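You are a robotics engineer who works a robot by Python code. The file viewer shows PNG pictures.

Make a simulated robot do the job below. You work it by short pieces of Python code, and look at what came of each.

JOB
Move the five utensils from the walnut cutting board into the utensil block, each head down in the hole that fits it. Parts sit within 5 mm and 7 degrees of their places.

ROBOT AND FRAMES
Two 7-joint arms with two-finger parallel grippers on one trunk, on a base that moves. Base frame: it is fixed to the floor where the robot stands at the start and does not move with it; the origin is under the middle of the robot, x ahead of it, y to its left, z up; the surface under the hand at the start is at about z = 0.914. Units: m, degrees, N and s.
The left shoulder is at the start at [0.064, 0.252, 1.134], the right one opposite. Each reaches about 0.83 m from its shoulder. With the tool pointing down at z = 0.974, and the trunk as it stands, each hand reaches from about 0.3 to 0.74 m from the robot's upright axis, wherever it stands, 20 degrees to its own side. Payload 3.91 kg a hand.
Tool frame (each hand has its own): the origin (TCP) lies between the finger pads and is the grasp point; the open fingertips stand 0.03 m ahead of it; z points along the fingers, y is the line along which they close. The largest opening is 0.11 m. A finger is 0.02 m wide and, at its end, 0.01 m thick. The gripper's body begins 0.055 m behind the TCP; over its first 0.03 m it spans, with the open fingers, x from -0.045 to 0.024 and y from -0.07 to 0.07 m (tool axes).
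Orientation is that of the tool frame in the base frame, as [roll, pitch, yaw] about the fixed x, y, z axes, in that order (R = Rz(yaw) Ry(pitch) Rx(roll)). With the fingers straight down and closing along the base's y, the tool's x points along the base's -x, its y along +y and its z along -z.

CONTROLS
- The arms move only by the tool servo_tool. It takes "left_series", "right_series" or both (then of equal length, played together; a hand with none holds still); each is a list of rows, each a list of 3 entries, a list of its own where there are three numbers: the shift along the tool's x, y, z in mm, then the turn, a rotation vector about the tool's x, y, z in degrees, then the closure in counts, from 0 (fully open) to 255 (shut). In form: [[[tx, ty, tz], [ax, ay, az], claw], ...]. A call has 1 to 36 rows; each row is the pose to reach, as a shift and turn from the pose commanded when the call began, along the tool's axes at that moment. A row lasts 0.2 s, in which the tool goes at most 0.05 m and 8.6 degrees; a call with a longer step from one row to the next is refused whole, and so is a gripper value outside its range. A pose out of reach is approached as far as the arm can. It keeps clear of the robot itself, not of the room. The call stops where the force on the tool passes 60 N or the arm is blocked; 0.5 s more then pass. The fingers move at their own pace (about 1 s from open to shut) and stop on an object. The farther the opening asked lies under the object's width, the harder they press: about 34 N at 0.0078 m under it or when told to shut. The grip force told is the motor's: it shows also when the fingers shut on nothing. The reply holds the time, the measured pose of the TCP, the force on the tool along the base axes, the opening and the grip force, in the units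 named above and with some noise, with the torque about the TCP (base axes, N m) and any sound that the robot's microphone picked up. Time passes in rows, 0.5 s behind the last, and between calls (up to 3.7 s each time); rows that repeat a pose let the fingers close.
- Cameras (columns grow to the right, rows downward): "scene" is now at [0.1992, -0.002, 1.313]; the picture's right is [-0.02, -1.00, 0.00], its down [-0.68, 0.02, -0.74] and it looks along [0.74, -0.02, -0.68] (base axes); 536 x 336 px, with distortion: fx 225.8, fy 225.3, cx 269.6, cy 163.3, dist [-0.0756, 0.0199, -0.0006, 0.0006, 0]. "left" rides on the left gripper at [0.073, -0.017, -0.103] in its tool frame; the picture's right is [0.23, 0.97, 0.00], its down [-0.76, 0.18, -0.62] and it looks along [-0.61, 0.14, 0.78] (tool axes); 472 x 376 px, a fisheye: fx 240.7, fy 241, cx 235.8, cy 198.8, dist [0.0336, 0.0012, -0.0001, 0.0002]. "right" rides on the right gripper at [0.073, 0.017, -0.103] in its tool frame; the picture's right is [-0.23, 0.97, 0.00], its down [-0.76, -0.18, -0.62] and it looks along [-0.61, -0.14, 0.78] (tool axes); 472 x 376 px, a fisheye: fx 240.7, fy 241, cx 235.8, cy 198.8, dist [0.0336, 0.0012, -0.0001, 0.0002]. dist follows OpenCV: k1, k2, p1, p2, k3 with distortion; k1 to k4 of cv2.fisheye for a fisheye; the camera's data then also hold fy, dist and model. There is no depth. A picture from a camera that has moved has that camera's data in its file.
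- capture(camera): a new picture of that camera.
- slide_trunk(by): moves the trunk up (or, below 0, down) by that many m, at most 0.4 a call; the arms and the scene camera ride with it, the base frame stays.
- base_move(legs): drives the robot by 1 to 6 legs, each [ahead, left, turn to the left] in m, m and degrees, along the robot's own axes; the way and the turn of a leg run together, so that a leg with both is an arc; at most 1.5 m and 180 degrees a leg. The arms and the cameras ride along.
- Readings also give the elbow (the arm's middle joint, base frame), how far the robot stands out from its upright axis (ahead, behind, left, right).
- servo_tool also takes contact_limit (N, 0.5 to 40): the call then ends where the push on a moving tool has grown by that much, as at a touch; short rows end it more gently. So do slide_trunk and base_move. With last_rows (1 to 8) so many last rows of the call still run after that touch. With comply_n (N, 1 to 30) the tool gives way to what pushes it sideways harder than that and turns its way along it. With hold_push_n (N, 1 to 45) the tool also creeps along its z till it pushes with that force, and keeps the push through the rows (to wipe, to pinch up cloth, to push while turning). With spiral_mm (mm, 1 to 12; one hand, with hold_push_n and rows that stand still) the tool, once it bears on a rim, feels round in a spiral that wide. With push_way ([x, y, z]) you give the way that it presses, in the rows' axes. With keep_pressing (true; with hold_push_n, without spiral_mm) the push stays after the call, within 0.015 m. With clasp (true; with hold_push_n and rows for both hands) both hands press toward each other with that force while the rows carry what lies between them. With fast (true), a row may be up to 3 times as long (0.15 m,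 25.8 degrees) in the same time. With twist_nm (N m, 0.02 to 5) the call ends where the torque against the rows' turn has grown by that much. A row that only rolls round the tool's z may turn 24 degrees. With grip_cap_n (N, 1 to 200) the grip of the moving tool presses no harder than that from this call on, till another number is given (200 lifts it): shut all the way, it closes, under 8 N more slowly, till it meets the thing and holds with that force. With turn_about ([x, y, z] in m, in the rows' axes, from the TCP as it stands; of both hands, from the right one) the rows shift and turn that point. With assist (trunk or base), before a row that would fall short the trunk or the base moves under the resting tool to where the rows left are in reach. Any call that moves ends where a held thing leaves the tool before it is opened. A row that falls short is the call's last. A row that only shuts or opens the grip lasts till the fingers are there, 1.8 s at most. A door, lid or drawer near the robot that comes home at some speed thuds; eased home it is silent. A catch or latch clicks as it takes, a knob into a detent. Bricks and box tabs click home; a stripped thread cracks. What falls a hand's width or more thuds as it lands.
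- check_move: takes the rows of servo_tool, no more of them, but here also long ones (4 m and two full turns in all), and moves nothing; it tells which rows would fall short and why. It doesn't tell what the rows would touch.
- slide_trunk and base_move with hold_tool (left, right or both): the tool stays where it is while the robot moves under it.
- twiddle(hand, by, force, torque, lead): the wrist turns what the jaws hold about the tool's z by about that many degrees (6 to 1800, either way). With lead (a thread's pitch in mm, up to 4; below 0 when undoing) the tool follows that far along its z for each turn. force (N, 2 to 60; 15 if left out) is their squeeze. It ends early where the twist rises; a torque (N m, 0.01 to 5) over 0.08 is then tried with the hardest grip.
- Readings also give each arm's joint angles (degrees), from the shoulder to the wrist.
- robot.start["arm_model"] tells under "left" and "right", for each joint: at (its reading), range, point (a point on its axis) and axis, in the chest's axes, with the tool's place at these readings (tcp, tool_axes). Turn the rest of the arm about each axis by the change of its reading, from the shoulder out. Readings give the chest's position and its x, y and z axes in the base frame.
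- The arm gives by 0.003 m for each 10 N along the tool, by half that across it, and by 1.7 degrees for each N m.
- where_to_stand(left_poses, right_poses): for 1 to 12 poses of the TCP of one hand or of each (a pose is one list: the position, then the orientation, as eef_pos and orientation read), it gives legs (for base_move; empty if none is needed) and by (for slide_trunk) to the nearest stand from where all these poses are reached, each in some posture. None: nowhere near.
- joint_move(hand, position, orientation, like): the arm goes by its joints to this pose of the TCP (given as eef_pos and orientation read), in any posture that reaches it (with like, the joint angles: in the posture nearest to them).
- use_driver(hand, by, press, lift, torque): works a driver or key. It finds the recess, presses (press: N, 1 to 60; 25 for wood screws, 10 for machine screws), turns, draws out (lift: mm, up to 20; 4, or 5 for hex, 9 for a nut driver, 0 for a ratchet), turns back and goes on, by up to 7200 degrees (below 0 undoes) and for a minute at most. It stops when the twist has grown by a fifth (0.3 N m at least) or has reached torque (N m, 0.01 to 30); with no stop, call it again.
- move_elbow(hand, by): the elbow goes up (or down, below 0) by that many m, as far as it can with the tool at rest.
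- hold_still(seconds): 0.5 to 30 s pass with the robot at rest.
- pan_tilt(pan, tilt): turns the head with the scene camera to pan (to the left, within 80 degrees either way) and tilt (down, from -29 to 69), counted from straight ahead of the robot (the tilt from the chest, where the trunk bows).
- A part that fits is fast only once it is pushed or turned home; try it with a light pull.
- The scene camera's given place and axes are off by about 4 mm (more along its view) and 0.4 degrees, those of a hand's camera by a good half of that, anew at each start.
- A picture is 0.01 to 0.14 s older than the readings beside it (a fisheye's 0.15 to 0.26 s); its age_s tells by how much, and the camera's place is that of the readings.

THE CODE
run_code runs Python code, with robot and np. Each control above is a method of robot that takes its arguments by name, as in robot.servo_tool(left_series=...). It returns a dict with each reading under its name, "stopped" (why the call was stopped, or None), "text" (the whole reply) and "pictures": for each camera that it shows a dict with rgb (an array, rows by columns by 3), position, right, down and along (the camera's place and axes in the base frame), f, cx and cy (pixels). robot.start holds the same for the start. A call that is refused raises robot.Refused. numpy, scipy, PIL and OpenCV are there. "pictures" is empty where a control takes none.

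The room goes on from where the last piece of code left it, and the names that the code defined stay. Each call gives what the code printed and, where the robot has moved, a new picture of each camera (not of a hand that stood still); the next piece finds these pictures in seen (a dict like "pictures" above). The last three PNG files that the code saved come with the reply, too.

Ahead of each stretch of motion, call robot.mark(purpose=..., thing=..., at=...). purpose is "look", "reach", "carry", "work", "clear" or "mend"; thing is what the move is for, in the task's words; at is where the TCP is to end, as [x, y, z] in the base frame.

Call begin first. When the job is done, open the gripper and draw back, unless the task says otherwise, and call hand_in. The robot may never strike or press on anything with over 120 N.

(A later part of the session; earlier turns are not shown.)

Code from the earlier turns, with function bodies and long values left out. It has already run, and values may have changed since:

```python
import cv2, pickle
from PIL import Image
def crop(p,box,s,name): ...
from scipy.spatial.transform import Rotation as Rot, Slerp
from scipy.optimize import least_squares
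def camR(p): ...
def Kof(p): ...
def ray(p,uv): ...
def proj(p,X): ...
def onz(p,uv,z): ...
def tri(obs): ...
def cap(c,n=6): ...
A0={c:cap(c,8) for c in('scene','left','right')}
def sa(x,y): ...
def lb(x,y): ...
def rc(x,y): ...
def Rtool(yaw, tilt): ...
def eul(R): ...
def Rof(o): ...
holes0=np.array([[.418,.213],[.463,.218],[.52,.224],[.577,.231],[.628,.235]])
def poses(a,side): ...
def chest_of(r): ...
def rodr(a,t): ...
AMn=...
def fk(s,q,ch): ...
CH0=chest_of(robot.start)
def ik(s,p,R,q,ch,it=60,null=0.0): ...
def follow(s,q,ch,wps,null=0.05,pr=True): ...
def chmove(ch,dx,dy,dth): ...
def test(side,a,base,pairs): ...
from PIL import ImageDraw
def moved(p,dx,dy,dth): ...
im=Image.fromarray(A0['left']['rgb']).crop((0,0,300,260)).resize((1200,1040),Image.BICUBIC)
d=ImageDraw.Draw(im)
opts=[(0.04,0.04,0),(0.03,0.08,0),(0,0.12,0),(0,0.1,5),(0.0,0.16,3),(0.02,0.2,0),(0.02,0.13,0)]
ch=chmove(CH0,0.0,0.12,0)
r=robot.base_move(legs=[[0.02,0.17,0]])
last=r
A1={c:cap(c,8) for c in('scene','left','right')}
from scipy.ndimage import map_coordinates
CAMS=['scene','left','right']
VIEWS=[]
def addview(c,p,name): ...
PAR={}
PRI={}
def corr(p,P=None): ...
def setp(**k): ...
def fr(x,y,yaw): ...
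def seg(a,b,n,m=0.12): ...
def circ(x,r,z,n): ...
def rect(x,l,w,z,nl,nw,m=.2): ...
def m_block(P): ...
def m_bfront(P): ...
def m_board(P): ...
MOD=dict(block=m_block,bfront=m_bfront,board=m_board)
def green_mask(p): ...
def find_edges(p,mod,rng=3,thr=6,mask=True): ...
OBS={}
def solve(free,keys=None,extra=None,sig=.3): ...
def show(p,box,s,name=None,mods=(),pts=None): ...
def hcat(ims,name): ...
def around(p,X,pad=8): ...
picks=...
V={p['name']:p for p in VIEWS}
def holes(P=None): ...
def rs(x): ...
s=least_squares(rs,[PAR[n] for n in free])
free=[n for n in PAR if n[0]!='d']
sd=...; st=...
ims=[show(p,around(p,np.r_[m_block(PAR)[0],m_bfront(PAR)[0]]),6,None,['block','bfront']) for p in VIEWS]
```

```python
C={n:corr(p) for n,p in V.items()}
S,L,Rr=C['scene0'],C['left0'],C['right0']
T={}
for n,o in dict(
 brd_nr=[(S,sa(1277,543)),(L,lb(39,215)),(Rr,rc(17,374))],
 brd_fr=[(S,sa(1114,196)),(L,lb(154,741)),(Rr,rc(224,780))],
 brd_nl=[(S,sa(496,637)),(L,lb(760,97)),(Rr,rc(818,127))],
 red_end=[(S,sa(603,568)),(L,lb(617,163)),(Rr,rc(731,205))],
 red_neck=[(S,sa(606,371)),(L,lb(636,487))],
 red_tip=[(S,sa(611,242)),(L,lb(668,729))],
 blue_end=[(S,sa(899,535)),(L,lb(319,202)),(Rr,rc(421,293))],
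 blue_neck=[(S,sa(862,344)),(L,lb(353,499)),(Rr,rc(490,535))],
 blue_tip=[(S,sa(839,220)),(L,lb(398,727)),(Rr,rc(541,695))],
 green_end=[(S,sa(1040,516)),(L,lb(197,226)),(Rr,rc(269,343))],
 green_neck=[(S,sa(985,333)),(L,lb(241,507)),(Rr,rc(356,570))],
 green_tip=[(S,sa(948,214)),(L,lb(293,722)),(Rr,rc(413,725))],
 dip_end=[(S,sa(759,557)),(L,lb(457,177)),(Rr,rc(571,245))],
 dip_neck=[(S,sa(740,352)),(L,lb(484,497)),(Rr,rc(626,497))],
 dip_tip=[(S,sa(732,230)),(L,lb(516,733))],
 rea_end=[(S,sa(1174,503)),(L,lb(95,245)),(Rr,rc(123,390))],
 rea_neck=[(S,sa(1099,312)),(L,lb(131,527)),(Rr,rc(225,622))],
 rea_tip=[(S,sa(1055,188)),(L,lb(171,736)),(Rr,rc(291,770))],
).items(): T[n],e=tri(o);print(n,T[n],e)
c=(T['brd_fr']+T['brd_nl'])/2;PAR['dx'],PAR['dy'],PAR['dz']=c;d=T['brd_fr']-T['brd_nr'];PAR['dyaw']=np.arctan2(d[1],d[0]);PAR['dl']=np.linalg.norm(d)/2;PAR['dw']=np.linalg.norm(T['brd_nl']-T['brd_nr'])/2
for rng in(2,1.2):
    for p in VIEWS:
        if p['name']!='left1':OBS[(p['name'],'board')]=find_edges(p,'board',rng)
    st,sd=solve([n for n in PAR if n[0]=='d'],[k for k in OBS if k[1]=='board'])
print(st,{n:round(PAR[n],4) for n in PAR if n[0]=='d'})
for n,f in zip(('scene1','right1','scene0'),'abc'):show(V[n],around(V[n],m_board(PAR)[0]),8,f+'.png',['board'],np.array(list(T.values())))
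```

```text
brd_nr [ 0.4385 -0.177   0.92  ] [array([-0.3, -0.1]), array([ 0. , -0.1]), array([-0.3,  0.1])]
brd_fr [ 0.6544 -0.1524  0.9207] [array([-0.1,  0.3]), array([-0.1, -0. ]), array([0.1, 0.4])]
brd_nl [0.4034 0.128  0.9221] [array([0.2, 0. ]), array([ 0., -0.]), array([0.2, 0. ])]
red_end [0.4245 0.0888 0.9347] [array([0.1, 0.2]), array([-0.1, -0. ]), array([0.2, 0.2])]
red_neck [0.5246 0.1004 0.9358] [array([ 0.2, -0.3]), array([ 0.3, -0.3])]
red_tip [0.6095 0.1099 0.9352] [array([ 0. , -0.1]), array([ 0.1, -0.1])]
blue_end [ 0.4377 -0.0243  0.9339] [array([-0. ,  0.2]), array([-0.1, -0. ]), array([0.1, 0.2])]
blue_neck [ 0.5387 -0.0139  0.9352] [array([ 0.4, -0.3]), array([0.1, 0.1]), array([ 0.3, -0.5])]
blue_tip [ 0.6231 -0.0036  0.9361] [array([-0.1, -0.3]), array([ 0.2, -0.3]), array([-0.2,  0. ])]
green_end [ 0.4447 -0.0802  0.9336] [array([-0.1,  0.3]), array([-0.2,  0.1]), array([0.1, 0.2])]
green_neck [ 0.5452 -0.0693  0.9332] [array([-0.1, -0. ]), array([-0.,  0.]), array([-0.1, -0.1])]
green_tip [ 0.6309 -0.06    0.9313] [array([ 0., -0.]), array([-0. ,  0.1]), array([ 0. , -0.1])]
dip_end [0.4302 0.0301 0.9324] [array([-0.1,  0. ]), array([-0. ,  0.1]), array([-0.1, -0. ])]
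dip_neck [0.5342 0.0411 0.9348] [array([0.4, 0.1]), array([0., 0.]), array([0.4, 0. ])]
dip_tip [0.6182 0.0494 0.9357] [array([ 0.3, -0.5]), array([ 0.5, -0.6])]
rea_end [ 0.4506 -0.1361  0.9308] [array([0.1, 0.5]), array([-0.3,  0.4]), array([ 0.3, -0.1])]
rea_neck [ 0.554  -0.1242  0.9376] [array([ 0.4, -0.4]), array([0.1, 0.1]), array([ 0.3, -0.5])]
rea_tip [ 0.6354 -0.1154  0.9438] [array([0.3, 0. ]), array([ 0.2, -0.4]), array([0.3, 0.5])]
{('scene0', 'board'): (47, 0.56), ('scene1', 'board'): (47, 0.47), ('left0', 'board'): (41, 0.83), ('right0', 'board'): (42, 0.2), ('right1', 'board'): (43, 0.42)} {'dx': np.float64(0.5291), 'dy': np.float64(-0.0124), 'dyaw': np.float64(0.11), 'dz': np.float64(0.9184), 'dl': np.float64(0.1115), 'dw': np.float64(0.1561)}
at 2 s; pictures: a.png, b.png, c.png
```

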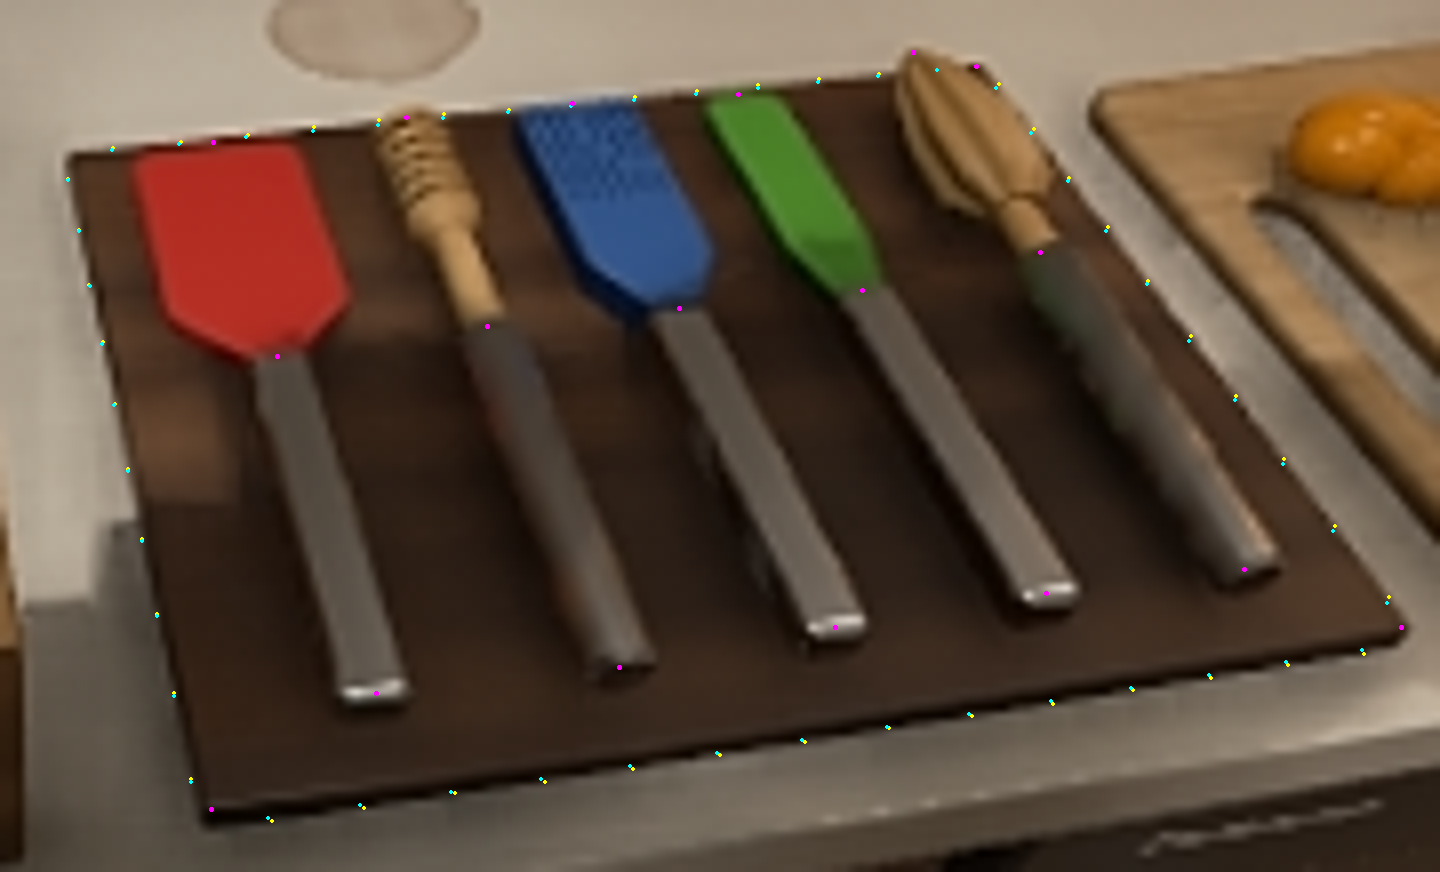

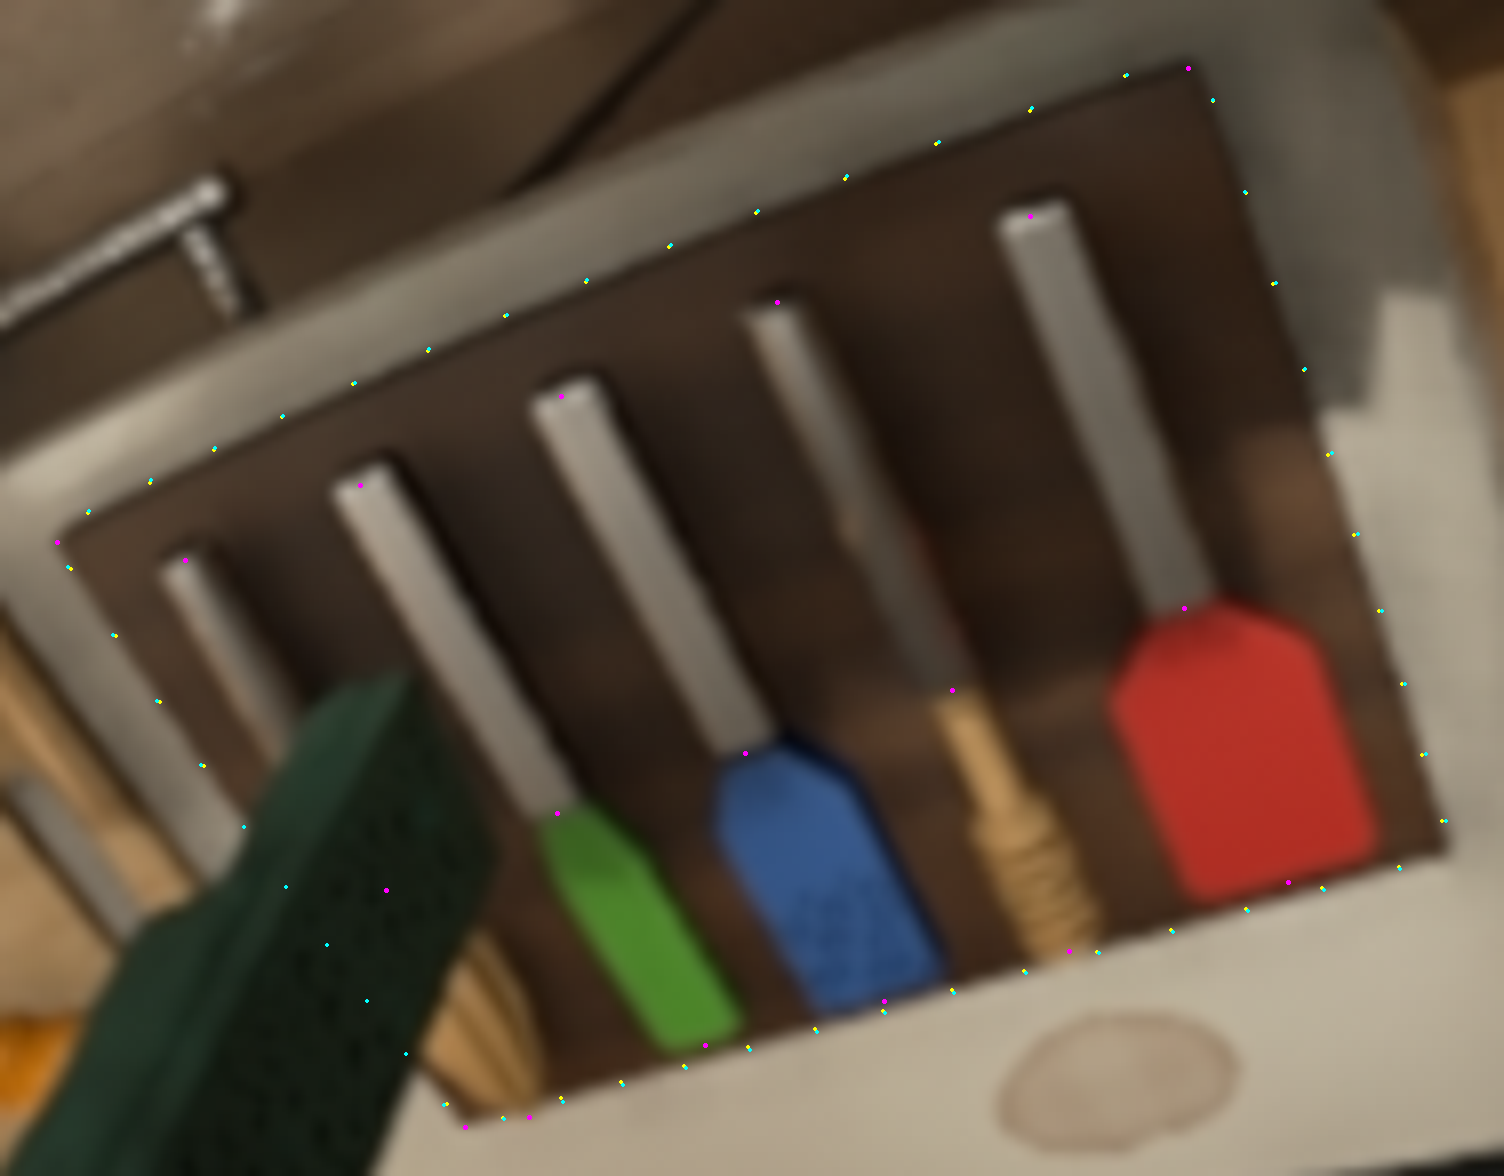

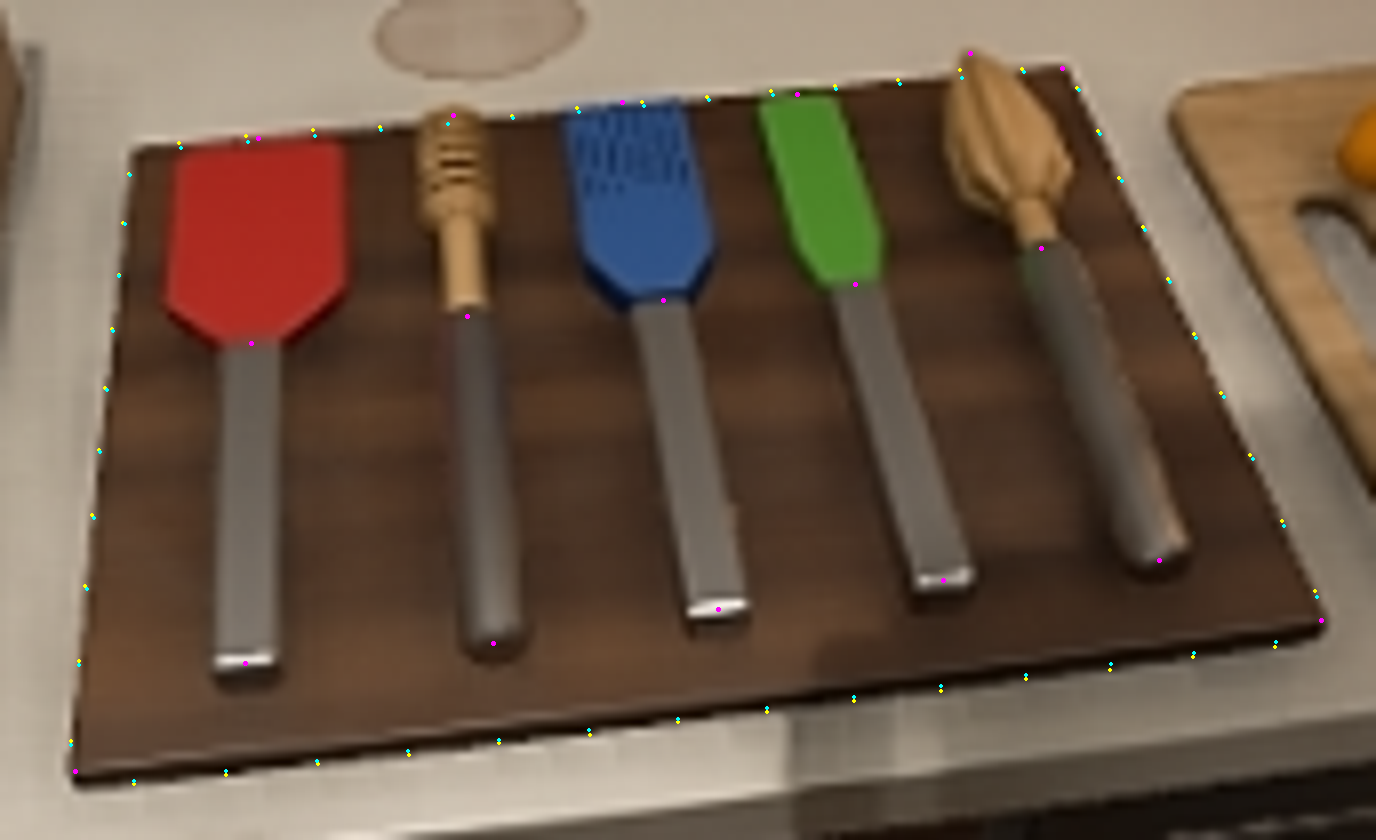

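```python
for k in [k for k in OBS if k[1]=='board']:del OBS[k]
from scipy.interpolate import PchipInterpolator
LOG=[]
CMD=dict(p=np.array([0.3806,0.1122,1.2314]),R=Rof([179.95,0.05,179.85]),g=0)
def cnt(w):return int(round(255*(1-w/0.11)))
def torows(ps,Rs,gs):
    return [[[float(v) for v in CMD['R'].T@(p-CMD['p'])*1e3],[float(v) for v in Rot.from_matrix(CMD['R'].T@R).as_rotvec(degrees=True)],int(round(g))] for p,R,g in zip(ps,Rs,gs)]
def brief(r):
    print({k:r[k] for k in('time_s','stopped','right_eef_pos','right_orientation','right_force','right_ft_torque','right_grip_width','right_grasp_force','right_joint angles','right_elbow','chest position') if k in r})
    ex=[l for l in r['text'].split('\n') if not l.startswith(('time_s','left_','right_eef','right_ori','right_force:','right_ft','right_grip_w','right_grasp','right_joint','right_elbow','trunk t','robot x','stands','chest','head pan'))]
    if ex:print(ex)
def play(ps,Rs,gs,**kw):
    global last
    r=robot.servo_tool(right_series=torows(ps,Rs,gs),**kw);last=r;brief(r)
    if r['stopped']:CMD.update(p=np.array(r['right_eef_pos']),R=Rof(r['right_orientation']),g=gs[-1])
    else:
        CMD.update(p=np.array(ps[-1]),R=np.array(Rs[-1]),g=gs[-1])
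        e=np.r_[(np.array(r['right_eef_pos'])-CMD['p'])*1e3,Rot.from_matrix(Rof(r['right_orientation'])@CMD['R'].T).as_rotvec(degrees=True)];print('meas-cmd',e.round(2))
    LOG.append((dict(CMD),{k:v for k,v in r.items() if k!='pictures'}));return r
def ease(n):
    t=np.arange(1,n+1)/n;return .5*t*t*(3-2*t)+.5*(t-np.sin(2*np.pi*t)/(2*np.pi)*.5)
def line(p,R=None,g=None,n=None,step=.03,astep=5.5,lin=False):
    R=CMD['R'] if R is None else R;g=CMD['g'] if g is None else g;p=np.array(p,float)
    n=n or max(2,int(np.ceil(np.linalg.norm(p-CMD['p'])/step)),int(np.ceil(np.degrees(Rot.from_matrix(CMD['R'].T@R).magnitude())/astep)))
    s=np.arange(1,n+1)/n if lin else np.clip(ease(n),0,1);sl=Slerp([0,1],Rot.from_matrix([CMD['R'],R]))
    return [CMD['p']+(p-CMD['p'])*t for t in s],[sl(t).as_matrix() for t in s],[CMD['g']+(g-CMD['g'])*min(1,t*1.3) for t in s]
def chk(path):print(robot.check_move(right_series=torows(*path))['text'])
TILT=18;YAW=6.3
U=np.array([np.cos(np.radians(YAW)),np.sin(np.radians(YAW)),0]);W=np.array([-U[1],U[0],0]);Z=np.array([0,0,1.])
RG=Rtool(YAW,TILT)
def grasp_tcp(end,s=0.052,zc=0.9235):
    g=np.array(end)+U*s;p=g-0.026*RG[:,2];p[2]=zc+0.03*np.cos(np.radians(TILT))+0.01*np.sin(np.radians(TILT));return p
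pg=grasp_tcp(T['blue_end']);pre=pg+[0,0,0.035];print(pg)
path=line(pre,RG,cnt(.04));chk(path)
robot.mark(purpose='reach',thing='blue brush',at=list(map(float,pg)))
r=play(*path)
A2={c:cap(c,4) for c in('scene','right')}
for c in A2:addview(c,A2[c],c+'2')
def ftips(p,R,w):
    return np.array([p+R@[x,s*(w/2+y),.03] for s in(-1,1) for x in(-.01,.01) for y in(0,.01)])
pts=np.r_[np.array(list(T.values())),ftips(CMD['p'],CMD['R'],r['right_grip_width'])]
show(A2['scene'],(270,120,450,260),7,'a.png',[],pts);show(A2['right'],(0,0,472,260),3,'b.png',['block'],pts)
```

```text
[ 0.4814 -0.0195  0.9551]
every row is in reach
{'time_s': 4.6, 'stopped': None, 'right_eef_pos': [0.4816, -0.0182, 0.9909], 'right_orientation': [-179.8, 17.7, -173.8], 'right_force': [0.4, 0.3, 0.6], 'right_ft_torque': [-0.01, -0.04, 0.02], 'right_grip_width': 0.0401, 'right_grasp_force': 0.1, 'right_joint angles': [122.8, 49.3, -89.7, 125.4, -100.9, 85.8, -109.7], 'right_elbow': [0.3209, -0.3148, 1.1604], 'chest position': [0.0666, 0.1714, 1.144]}
["right joints allow a turn about the tool's z of: [280.0, -60.0]"]
meas-cmd [ 0.24  1.26  0.78 -0.22  0.28 -0.16]
at 5 s; pictures: scene, right, a.png, b.png
```

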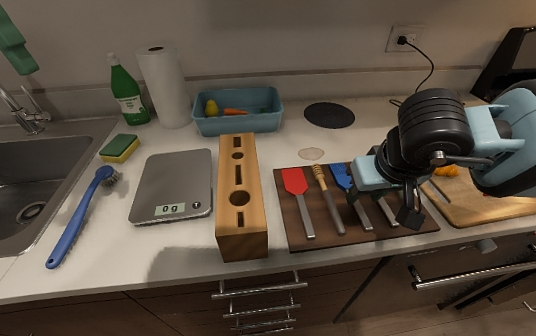

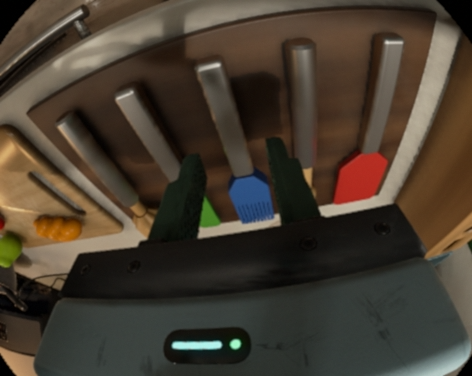

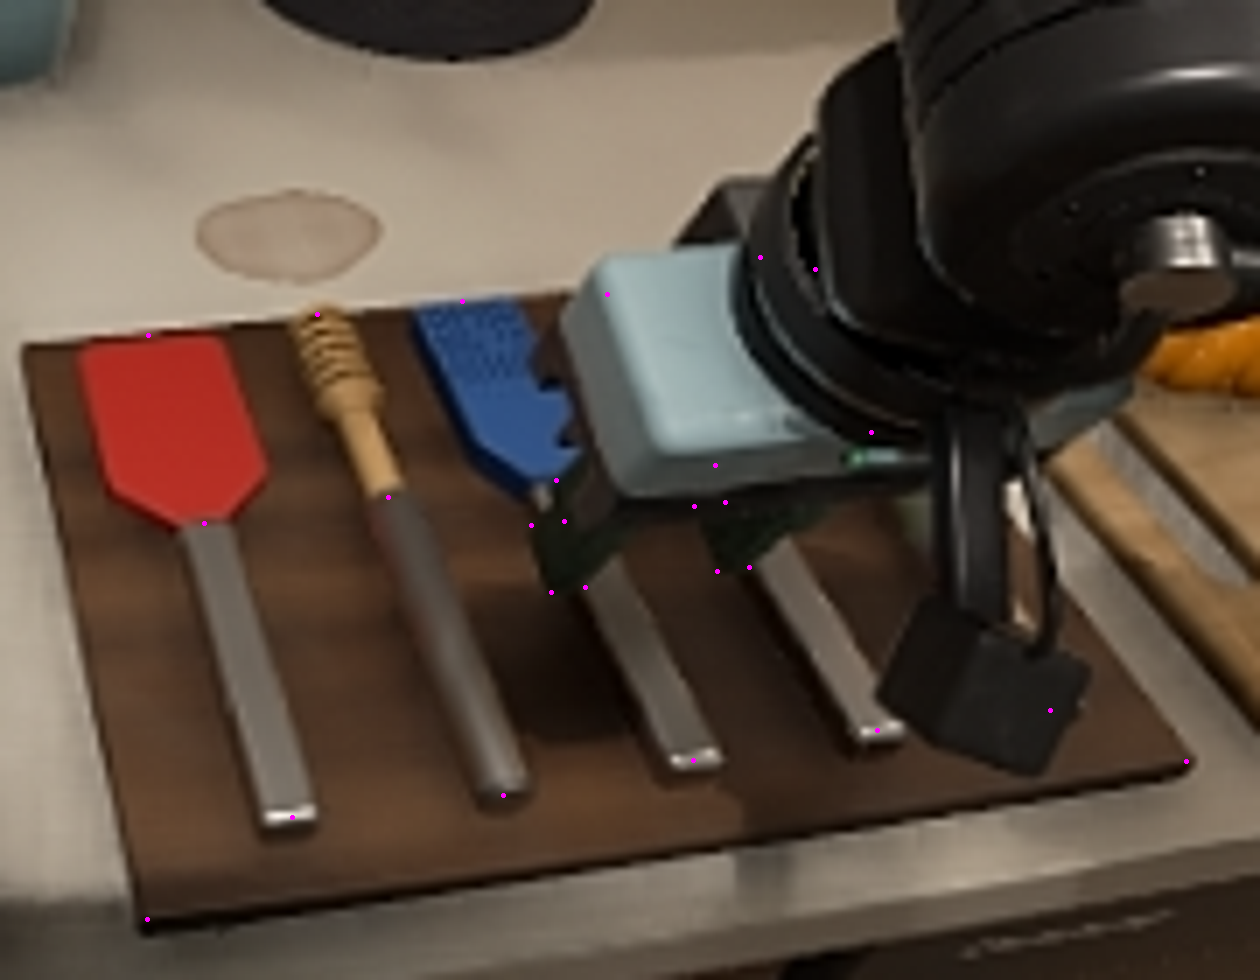

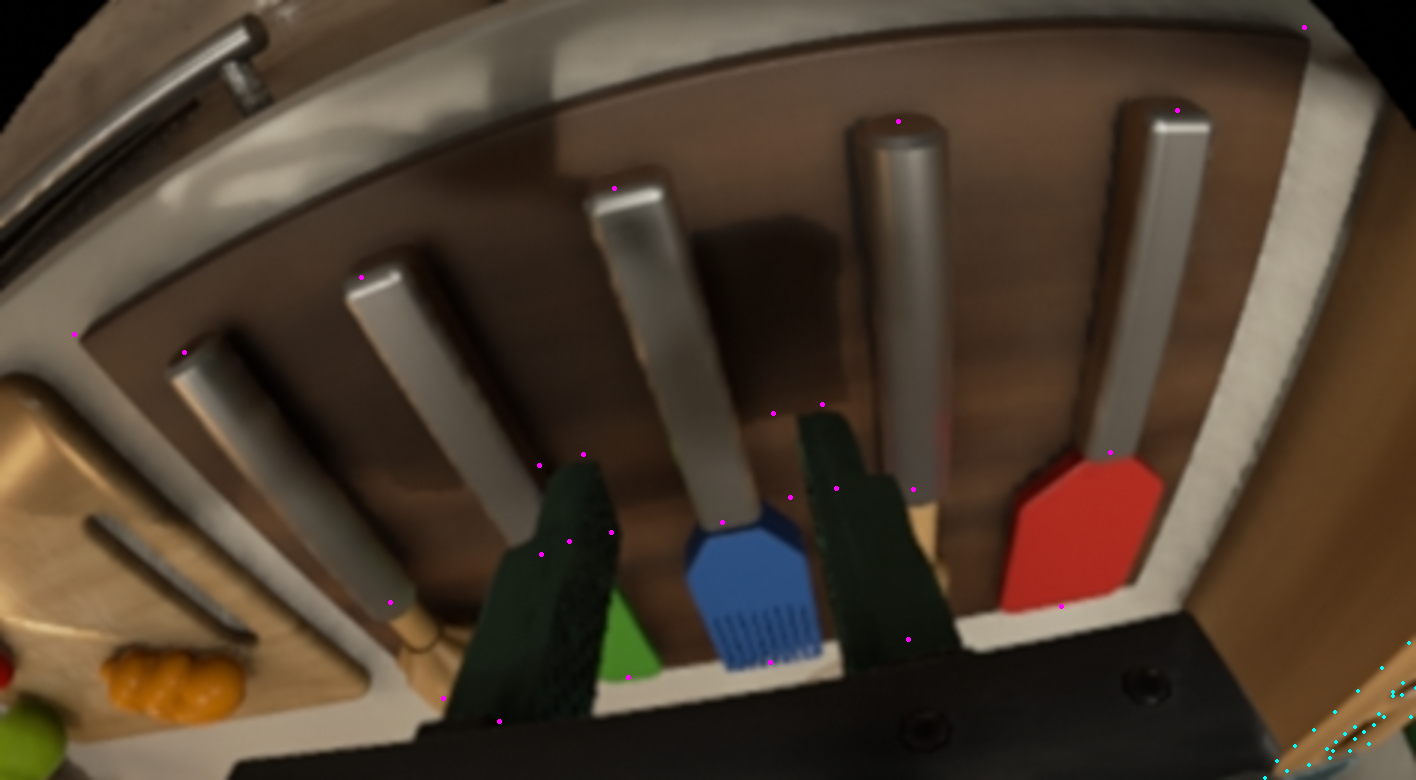

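```python
V={p['name']:p for p in VIEWS}
print(A2['right']['position'], CMD['p']+CMD['R']@[.073,.017,-.103], np.array(r['right_eef_pos'])+Rof(r['right_orientation'])@[.073,.017,-.103])
for p,rr in((A0['right'],robot.start),(A2['right'],r)):print(Rof(rr['right_orientation']).T@camR(p))
print(CMD['R'].T@camR(A2['right']))
def grid(p,box,s,gam=1.0,pts=None):
    q=dict(p);q['rgb']=(255*(p['rgb']/255.)**gam).astype(np.uint8);im=show(q,box,s,None,[],pts);d=ImageDraw.Draw(im)
    for x in range(box[0],box[2]):
        if x%10==0:
            X=(x-box[0]+.5)*s-.5;d.text((X+2,0),str(x),fill='yellow')
            for y in range(box[1],box[3]):
                if y%10==0:Y=(y-box[1]+.5)*s-.5;d.line([X-2,Y,X+2,Y],fill='yellow');d.line([X,Y-2,X,Y+2],fill='yellow');d.text((0,Y),str(y),fill='yellow')
    return im
hcat([grid(V['right0'],(115,155,175,215),10,.5),grid(V['right0'],(310,115,370,175),10,.5)],'a.png')
hcat([grid(V['right2'],(160,130,310,230),9,.5)],'b.png')
hcat([grid(V['scene0'],(235,90,285,145),12,.6),grid(V['scene0'],(375,90,425,145),12,.6)],'c.png')
```

```text
[ 0.3795 -0.0103  1.0667] [ 0.3788 -0.0137  1.0655] [ 0.3795 -0.0118  1.0668]
[[-0.2257 -0.7633 -0.6053]
 [ 0.9742 -0.1768 -0.1403]
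 [ 0.0001 -0.6214  0.7835]]
[[-0.227  -0.7613 -0.6074]
 [ 0.9739 -0.1777 -0.1411]
 [-0.0005 -0.6236  0.7817]]
[[-0.2286 -0.7642 -0.6031]
 [ 0.9735 -0.1765 -0.1453]
 [ 0.0046 -0.6203  0.7843]]
at 5 s; pictures: a.png, b.png, c.png
```

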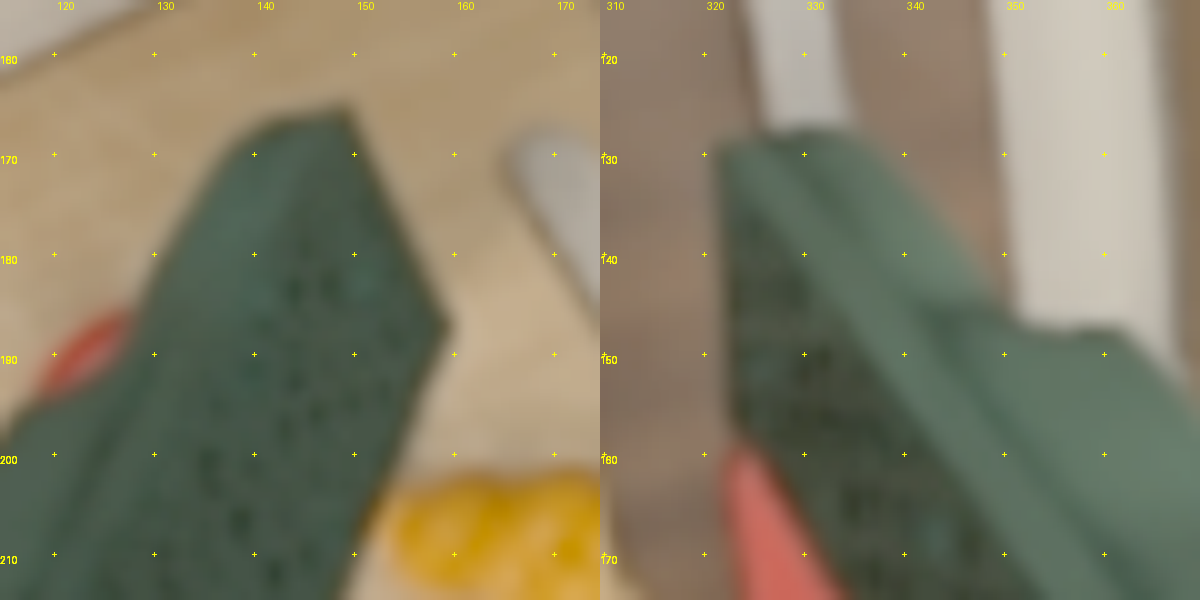

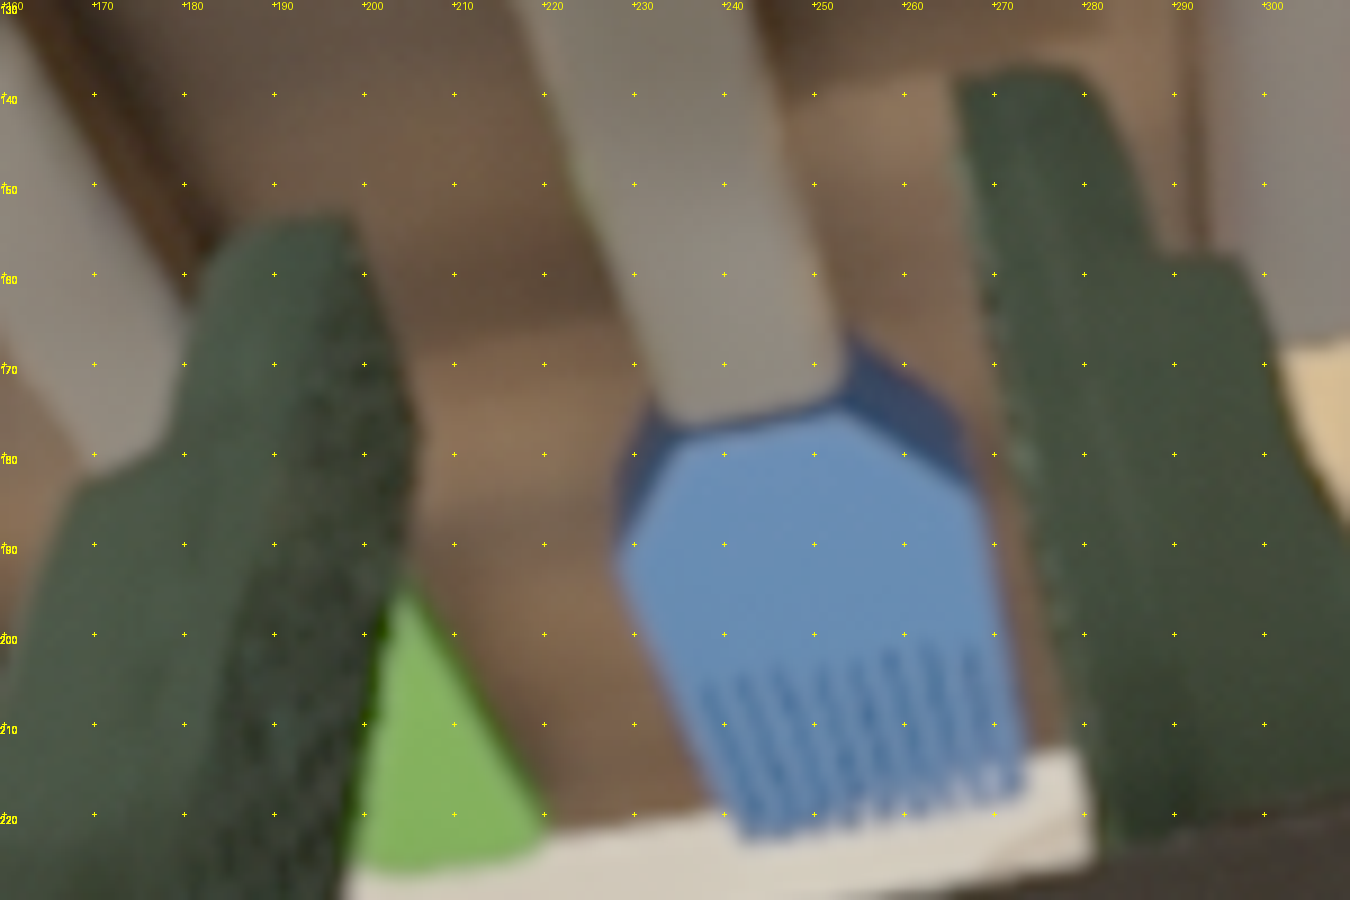

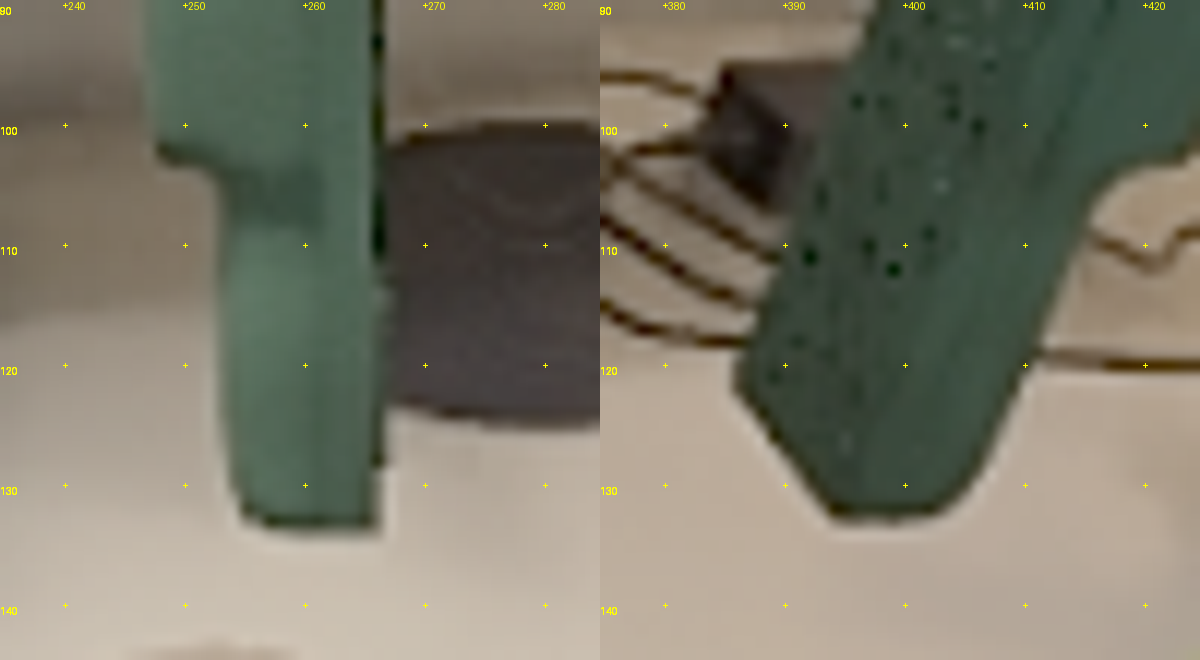

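```python
MR=np.array([[-0.227,0.974,0],[-0.762,-0.1775,-0.623],[-0.6065,-0.1413,0.7825]]).T;u_,_,v_=np.linalg.svd(MR);MR=u_@v_;MP=np.array([.073,.017,-.103])
TC=dict(A0['right']);TC.update(name='tool',position=MP,right=MR[:,0],down=MR[:,1],along=MR[:,2])
def toolpose(p,P=None):
    P=P or PAR;m=np.array([P[f'v_{p["name"]}_{k}'] for k in range(6)]);R=camR(p);R2=R@cv2.Rodrigues(m[3:])[0]@MR.T
    return p['position']+R@m[:3]-R2@MP,R2
setp(fz=(.03,.0007),fx=(.01,.0005),fy=(0.,.001))
def fc(P,w,sy,sx):return np.array([sx*P['fx'],sy*(w/2+P['fy']),P['fz']])
def r2(x,y):return ((x+.5)/3-.5,(y+.5)/3-.5)
def s1(x,y,b=around(V['scene1'],m_board(PAR)[0])):return ((x+.5)/8-.5+b[0],(y+.5)/8-.5+b[1])
def r1(x,y,b=around(V['right1'],m_board(PAR)[0])):return ((x+.5)/8-.5+b[0],(y+.5)/8-.5+b[1])
PTS=dict(
 brd_nr=dict(scene0=sa(1277,543),left0=lb(39,215),right0=rc(17,374),right2=r2(80,341),scene1=s1(1404,627)),
 brd_fr=dict(scene0=sa(1114,196),left0=lb(154,741),right0=rc(224,780),scene1=s1(978,66),right1=r1(467,1128)),
 brd_nl=dict(scene0=sa(496,637),left0=lb(760,97),right0=rc(818,127),right2=r2(1311,41),scene1=s1(205,813),right1=r1(1197,66)),
 red_end=dict(scene0=sa(603,568),left0=lb(617,163),right0=rc(731,205),right2=r2(1180,127),scene1=s1(373,691),right1=r1(1032,217)),
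 red_neck=dict(scene0=sa(606,371),left0=lb(636,487),right2=r2(1111,458),scene1=s1(277,351),right1=r1(1184,612)),
 red_tip=dict(scene0=sa(611,242),left0=lb(668,729),right2=r2(1062,604),scene1=s1(216,146),right1=r1(1288,884)),
 blue_end=dict(scene0=sa(899,535),left0=lb(319,202),right0=rc(421,293),right2=r2(627,200),scene1=s1(836,627),right1=r1(563,397)),
 blue_neck=dict(scene0=sa(862,344),left0=lb(353,499),right0=rc(490,535),right2=(242.8,174.8),scene1=s1(679,311)),
 blue_tip=dict(scene0=sa(839,220),left0=lb(398,727),right0=rc(541,695),right2=(257.8,220.8)),
 green_end=dict(scene0=sa(1040,516),left0=lb(197,226),right0=rc(269,343),right2=r2(374,285),scene1=s1(1047,592),right1=r1(361,483)),
 green_neck=dict(scene0=sa(985,333),left0=lb(241,507),right0=rc(356,570),scene1=s1(862,290),right1=r1(560,813)),
 green_tip=dict(scene0=sa(948,214),left0=lb(293,722),right0=rc(413,725),right2=r2(629,680),scene1=s1(742,94),right1=r1(707,1046)),
)
def extra(P):
    tc=corr(TC,P);o=[]
    X=[fc(P,.11,-1,1),fc(P,.11,-1,-1),fc(P,.11,1,1),fc(P,.11,1,-1),fc(P,.0401,-1,1),fc(P,.0401,-1,-1),fc(P,.0401,1,1)]
    o.append((proj(tc,X)-[(149.5,164.8),(160,187.2),(321,129.2),(322.8,158),(198.5,152.5),(206.5,176.5),(265.2,138)]).ravel()/.5)
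    cq={n:corr(V[n],P) for n in('scene0','scene1','left0','right0','right1','right2')}
    for k in'01':
        p,R=toolpose(V['right'+k],P);o.append((proj(cq['scene'+k],p+np.array([X[2],X[0],X[1]])@R.T)-[(266,134),(394,133.3),(385.3,121.8)]).ravel()/.5)
    for n,d in PTS.items():
        x=[P[f'p_{n}_{k}'] for k in range(3)]
        for v,uv in d.items():o.append((proj(cq[v],x)[0]-uv)/(.7 if v=='right2' else .4))
    return np.concatenate(o)
for n in PTS:
    for k in range(3):setp(**{f'p_{n}_{k}':(T[n][k],.02)})
OBS[('scene2','block')]=find_edges(V['scene2'],'block',1.5)
free=[n for n in PAR if n[0]!='d'];st,sd=solve(free,None,extra);print(st)
for n in free:
    if n[0] not in'vp':print(n,round(PAR[n],4),round(sd[n],4),end=' | ')
print();print(extra(PAR)[:26].round(1),np.abs(extra(PAR)[26:]).max())
for n in PTS:
    x=np.array([PAR[f'p_{n}_{k}'] for k in range(3)]);print(n,x,((x-T[n])*1e3).round(1),round(sd[f'p_{n}_2'],4));T[n]=x
for n in V:print(n,np.array([PAR[f'v_{n}_{k}'] for k in range(6)])*1e3)
p,R=toolpose(V['right2']);print(p-CMD['p'],Rot.from_matrix(R@CMD['R'].T).as_rotvec(degrees=True));print(holes())
```

```text
{('scene0', 'block'): (93, 0.19), ('scene0', 'bfront'): (6, 0.13), ('scene1', 'block'): (94, 0.2), ('scene1', 'bfront'): (6, 0.08), ('left0', 'block'): (93, 0.4), ('left1', 'block'): (99, 0.24), ('right0', 'block'): (78, 0.29), ('right0', 'bfront'): (6, 0.07), ('right1', 'block'): (77, 0.21), ('right1', 'bfront'): (6, 0.14), ('scene2', 'block'): (94, 0.18)}
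m_scene_0 -0.0019 0.0008 | m_scene_1 0.0041 0.0008 | m_scene_2 -0.0044 0.001 | m_scene_3 0.0014 0.0016 | m_scene_4 -0.0025 0.0019 | m_scene_5 -0.0031 0.0017 | m_left_0 -0.0005 0.001 | m_left_1 -0.0007 0.0011 | m_left_2 0.0024 0.0012 | m_left_3 0.0003 0.0019 | m_left_4 -0.0007 0.002 | m_left_5 -0.0057 0.0018 | m_right_0 0.0006 0.0003 | m_right_1 0.0006 0.0005 | m_right_2 -0.0002 0.0008 | m_right_3 -0.0024 0.0017 | m_right_4 0.0019 0.0017 | m_right_5 -0.0036 0.0015 | bx 0.5228 0.0008 | by 0.2246 0.0006 | byaw 0.1145 0.0018 | bz 1.0077 0.0007 | bl 0.1321 0.0004 | bw 0.0396 0.0001 | cz 0.9152 0.0008 | h0 -0.1058 0.0003 | h1 -0.0618 0.0002 | h2 -0.004 0.0002 | h3 0.0521 0.0002 | h4 0.1 0.0004 | l0 0.0142 0.0002 | w0 0.0045 0.0001 | r1 0.0177 0.0001 | l2 0.0268 0.0002 | w2 0.0046 0.0001 | r3 0.0115 0.0001 | l4 0.0196 0.0003 | w4 0.0084 0.0001 | fz 0.0301 0.0006 | fx 0.0097 0.0001 | fy 0.0011 0.0002 | 
[-0.8 -0.9  0.5  0.3 -0.3 -0.3 -1.5 -3.3 -0.8  0.   0.9  2.2 -0.3  1.3  0.   0.2  0.4  0.   0.3 -0.7 -2.  -0.6 -0.7  0.2 -0.9 -0.7] 1.6971244290964194
brd_nr [ 0.4392 -0.1765  0.922 ] [0.8 0.4 2. ] 0.0014
brd_fr [ 0.6558 -0.1517  0.9217] [1.5 0.7 1. ] 0.0018
brd_nl [0.4036 0.1293 0.9226] [0.2 1.2 0.4] 0.001
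red_end [0.4254 0.0894 0.9349] [1.  0.6 0.2] 0.001
red_neck [0.5257 0.101  0.9363] [1.1 0.6 0.5] 0.0011
red_tip [0.6106 0.1108 0.9346] [ 1.1  0.9 -0.6] 0.0012
blue_end [ 0.4385 -0.0239  0.9347] [0.8 0.4 0.8] 0.0013
blue_neck [ 0.5398 -0.0133  0.9354] [1.  0.6 0.2] 0.0012
blue_tip [ 0.6245 -0.0027  0.9364] [1.3 0.8 0.3] 0.0013
green_end [ 0.4455 -0.0798  0.9346] [0.8 0.4 1. ] 0.0014
green_neck [ 0.5464 -0.0686  0.9339] [1.2 0.7 0.7] 0.0015
green_tip [ 0.6322 -0.0598  0.9321] [1.4 0.2 0.8] 0.0013
scene0 [ 0.3972 -0.1626 -0.6023  0.1594 -0.4614  0.3428]
scene1 [-0.565   0.1354  0.5486 -0.2027  0.5957 -0.3945]
left0 [-1.121  -0.345   0.0361  0.2878 -1.2131 -0.9329]
left1 [ 1.0418  0.2322  0.0934 -0.2396  1.117   0.1115]
right0 [ 0.4528  0.2216  1.1115 -0.0381 -2.2988  0.4566]
right1 [ 0.3478  0.2879 -0.2573  0.0256  2.3847  0.6737]
scene2 [ 0.063   0.2496 -0.0326  0.1155 -0.2666 -0.108 ]
right2 [-0.6993 -0.3869 -0.7423 -0.2087  0.1336 -0.2452]
[-0.0005  0.0022  0.0009] [-0.2073  0.2045 -0.1441]
[[0.4177 0.2125 1.0077]
 [0.4613 0.2176 1.0077]
 [0.5188 0.2242 1.0077]
 [0.5745 0.2306 1.0077]
 [0.6221 0.2361 1.0077]]
at 5 s; pictures: none, as the robot has not moved
```

```python
r=play(*line(CMD['p']+[0.0005,-0.0015,-0.0352],n=5),contact_limit=6)
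if not r['stopped']:
    r=play([CMD['p']],[CMD['R']],[255])
A3={c:cap(c,4) for c in('right',)}
show(A3['right'],(120,0,360,260),5,'a.png')
```

```text
{'time_s': 6.4, 'stopped': None, 'right_eef_pos': [0.4834, -0.0189, 0.9551], 'right_orientation': [-179.8, 17.6, -173.9], 'right_force': [-0.6, -0.9, 2.6], 'right_ft_torque': [0.02, -0.03, -0.01], 'right_grip_width': 0.0402, 'right_grasp_force': 0.1, 'right_joint angles': [120.0, 49.6, -93.0, 125.8, -105.6, 82.6, -108.8], 'right_elbow': [0.3211, -0.3171, 1.1436], 'chest position': [0.0665, 0.1714, 1.1435]}
["right joints allow a turn about the tool's z of: [290.0, -60.0]"]
meas-cmd [ 1.54  2.06  0.18 -0.23  0.38 -0.26]
{'time_s': 7.2, 'stopped': None, 'right_eef_pos': [0.483, -0.0208, 0.9559], 'right_orientation': [-179.9, 18.2, -173.8], 'right_force': [-1.0, -1.0, 3.1], 'right_ft_torque': [0.03, -0.09, 0.04], 'right_grip_width': 0.0171, 'right_grasp_force': 34.1, 'right_joint angles': [119.9, 49.9, -93.0, 126.2, -106.1, 82.3, -108.6], 'right_elbow': [0.319, -0.3155, 1.1459], 'chest position': [0.0665, 0.1714, 1.1435]}
['right_mean force: [-0.25, 0.73, 3.04]', "right joints allow a turn about the tool's z of: [290.0, -60.0]"]
meas-cmd [ 1.14  0.16  0.98 -0.07 -0.21 -0.13]
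Traceback (most recent call last):
  File "code12", line 6, in <module>
    show(A3['right'],(120,0,360,260),5,'a.png')
    ~~~~^^^^^^^^^^^^^^^^^^^^^^^^^^^^^^^^^^^^^^^
  File "code7", line 82, in show
    im=Image.fromarray(p['rgb']).crop(box);im=im.resize((im.width*s,im.height*s),Image.BICUBIC);d=ImageDraw.Draw(im);q=corr(p)
                                                                                                                       ~~~~^^^
  File "code7", line 16, in corr
    P=P or PAR;c=p['cam'];m=np.array([P[f'm_{c}_{k}']+P.get(f'v_{p.get("name")}_{k}',0) for k in range(6)])
                 ~^^^^^^^
KeyError: 'cam'
at 7 s; pictures: scene, right
```

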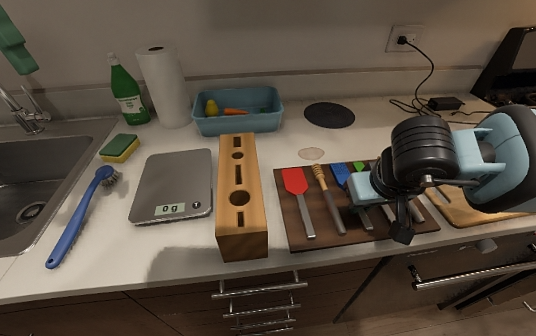

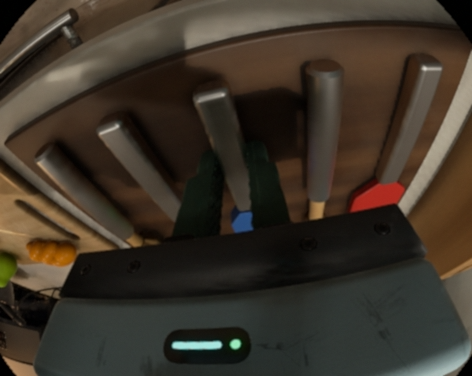

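```python
def snap(tag,cams=CAMS,n=5):
    o={}
    for c in cams:o[c]=cap(c,n);addview(c,o[c],c+tag);V[c+tag]=o[c]
    return o
addview('right',A3['right'],'right3');V['right3']=A3['right']
def sm(t,a,b,k=.3):
    # trapezoid-speed blend from a to b
    x=np.clip((t-a)/(b-a),0,1);v=1/(1-k)
    return np.where(x<k,v*x*x/(2*k),np.where(x>1-k,1-v*(1-x)**2/(2*k),v*(x-k/2)))
def bframe():
    y=PAR['byaw'];a=np.array([np.cos(y),np.sin(y),0]);return a,np.array([-a[1],a[0],0])
def target_frame():
    a,b=bframe();return np.array([-Z,a,-b]).T
def inhand(tip,pitch,p,R):
    F=Rot.from_euler('y',-pitch,degrees=True).as_matrix();yaw=np.arctan2(-R[0,1],R[1,1]);F=Rot.from_euler('z',yaw).as_matrix()@F
    t=R.T@(np.array(tip)-p);t[1]=0;return dict(t=t,F=R.T@F)
def carry_path(H,hole,h=.009,n=24):
    R1=target_frame()@H['F'].T;p1=hole+Z*h-R1@H['t'];p0,R0=CMD['p'],CMD['R'];t=np.arange(1,n+1)/n
    sl=Slerp([0,1],Rot.from_matrix([R0,R1]));Rs=sl(sm(t,.06,.94,.2)).as_matrix();a,b=bframe();d=p1-p0
    ps=p0+np.outer(sm(t,.1,.9),a)*(d@a)+np.outer(sm(t,.14,.98),b)*(d@b)+np.outer(sm(t,0,.72,.25)*(d[2]+.016)-sm(t,.82,1,.5)*.016,Z)
    return list(ps),list(Rs),[255]*n
p,R=toolpose(V['right3']);print(p,eul(R))
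H=inhand([0.6245,-0.0027,0.9296],0.5,np.array([0.483,-0.020,0.9557]),RG);print(H)
path=carry_path(H,holes()[4])
for p,R in zip(*path[:2]):print(p.round(3),(p+R@H['t']).round(3))
chk(path)
```

```text
[ 0.4821 -0.019   0.9581] [np.float64(-179.9312594472929), np.float64(18.34293268572794), np.float64(-173.80903511650624)]
{'t': array([-0.1275,  0.    ,  0.0689]), 'F': array([[-0.9537,  0.    , -0.3007],
       [ 0.    ,  1.    , -0.    ],
       [ 0.3007, -0.    , -0.9537]])}
[ 0.482 -0.021  0.957] [ 0.624 -0.005  0.931]
[ 0.482 -0.021  0.963] [ 0.624 -0.006  0.936]
[ 0.482 -0.021  0.973] [ 0.624 -0.008  0.944]
[ 0.485 -0.02   0.986] [ 0.625 -0.011  0.952]
[ 0.489 -0.017  1.003] [ 0.627 -0.013  0.961]
[ 0.495 -0.011  1.02 ] [ 0.63  -0.013  0.968]
[ 0.503 -0.002  1.037] [ 0.633 -0.01   0.974]
[0.513 0.01  1.054] [ 0.637 -0.004  0.98 ]
[0.524 0.024 1.071] [0.64  0.007 0.987]
[0.535 0.04  1.088] [0.643 0.021 0.994]
[0.545 0.056 1.105] [0.644 0.036 1.001]
[0.556 0.072 1.122] [0.645 0.053 1.009]
[0.567 0.089 1.139] [0.645 0.071 1.018]
[0.578 0.105 1.154] [0.645 0.09  1.026]
[0.588 0.122 1.165] [0.644 0.11  1.032]
[0.599 0.138 1.172] [0.643 0.131 1.034]
[0.608 0.154 1.175] [0.641 0.154 1.034]
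[0.616 0.17  1.175] [0.637 0.176 1.032]
[0.621 0.183 1.175] [0.633 0.197 1.031]
[0.624 0.193 1.175] [0.629 0.213 1.031]
[0.626 0.201 1.172] [0.625 0.226 1.029]
[0.626 0.206 1.166] [0.623 0.233 1.023]
[0.625 0.209 1.161] [0.622 0.236 1.018]
[0.625 0.209 1.159] [0.622 0.236 1.017]
every row is in reach
at 7 s; pictures: scene
```

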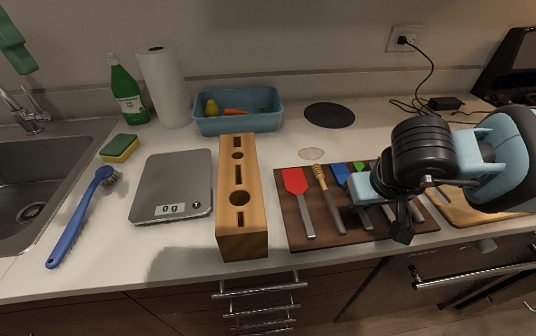

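```python
robot.mark(purpose='carry',thing='blue brush into the wide slot of the utensil block',at=list(map(float,path[0][-1]-Z*.1)))
r=play(*path)
A=snap('4')
def ubox(H,p,R,hw,ht):
    return np.array([p+R@(H['t']+H['F']@[u,w*hw,n*ht]) for u in(0,-.03,-.06) for w in(-1,1) for n in(-1,1)])
pts=ubox(H,CMD['p'],CMD['R'],.0175,.007)
hcat([show(A[c],around(A[c],np.r_[pts,holes()[4:]],16),12,None,['block'],pts) for c in('scene','left')],'a.png')
hcat([show(p,(170,60,300,250),5) for p in(A3['right'],A['right'])],'b.png')
```

```text
{'time_s': 12.3, 'stopped': None, 'right_eef_pos': [0.6264, 0.2105, 1.1577], 'right_orientation': [-179.9, -72.6, 96.5], 'right_force': [-0.1, 0.2, -1.3], 'right_ft_torque': [-0.03, -0.01, 0.01], 'right_grip_width': 0.0171, 'right_grasp_force': 33.6, 'right_joint angles': [116.2, 16.9, -71.4, 61.6, -39.6, 62.3, -61.0], 'right_elbow': [0.4114, -0.1515, 1.1323], 'chest position': [0.0669, 0.1713, 1.1404]}
["right joints allow a turn about the tool's z of: [270.0, -120.0]"]
meas-cmd [ 1.15  1.61 -1.3   0.1   0.04  0.04]
at 12 s; pictures: scene, right, a.png, b.png
```

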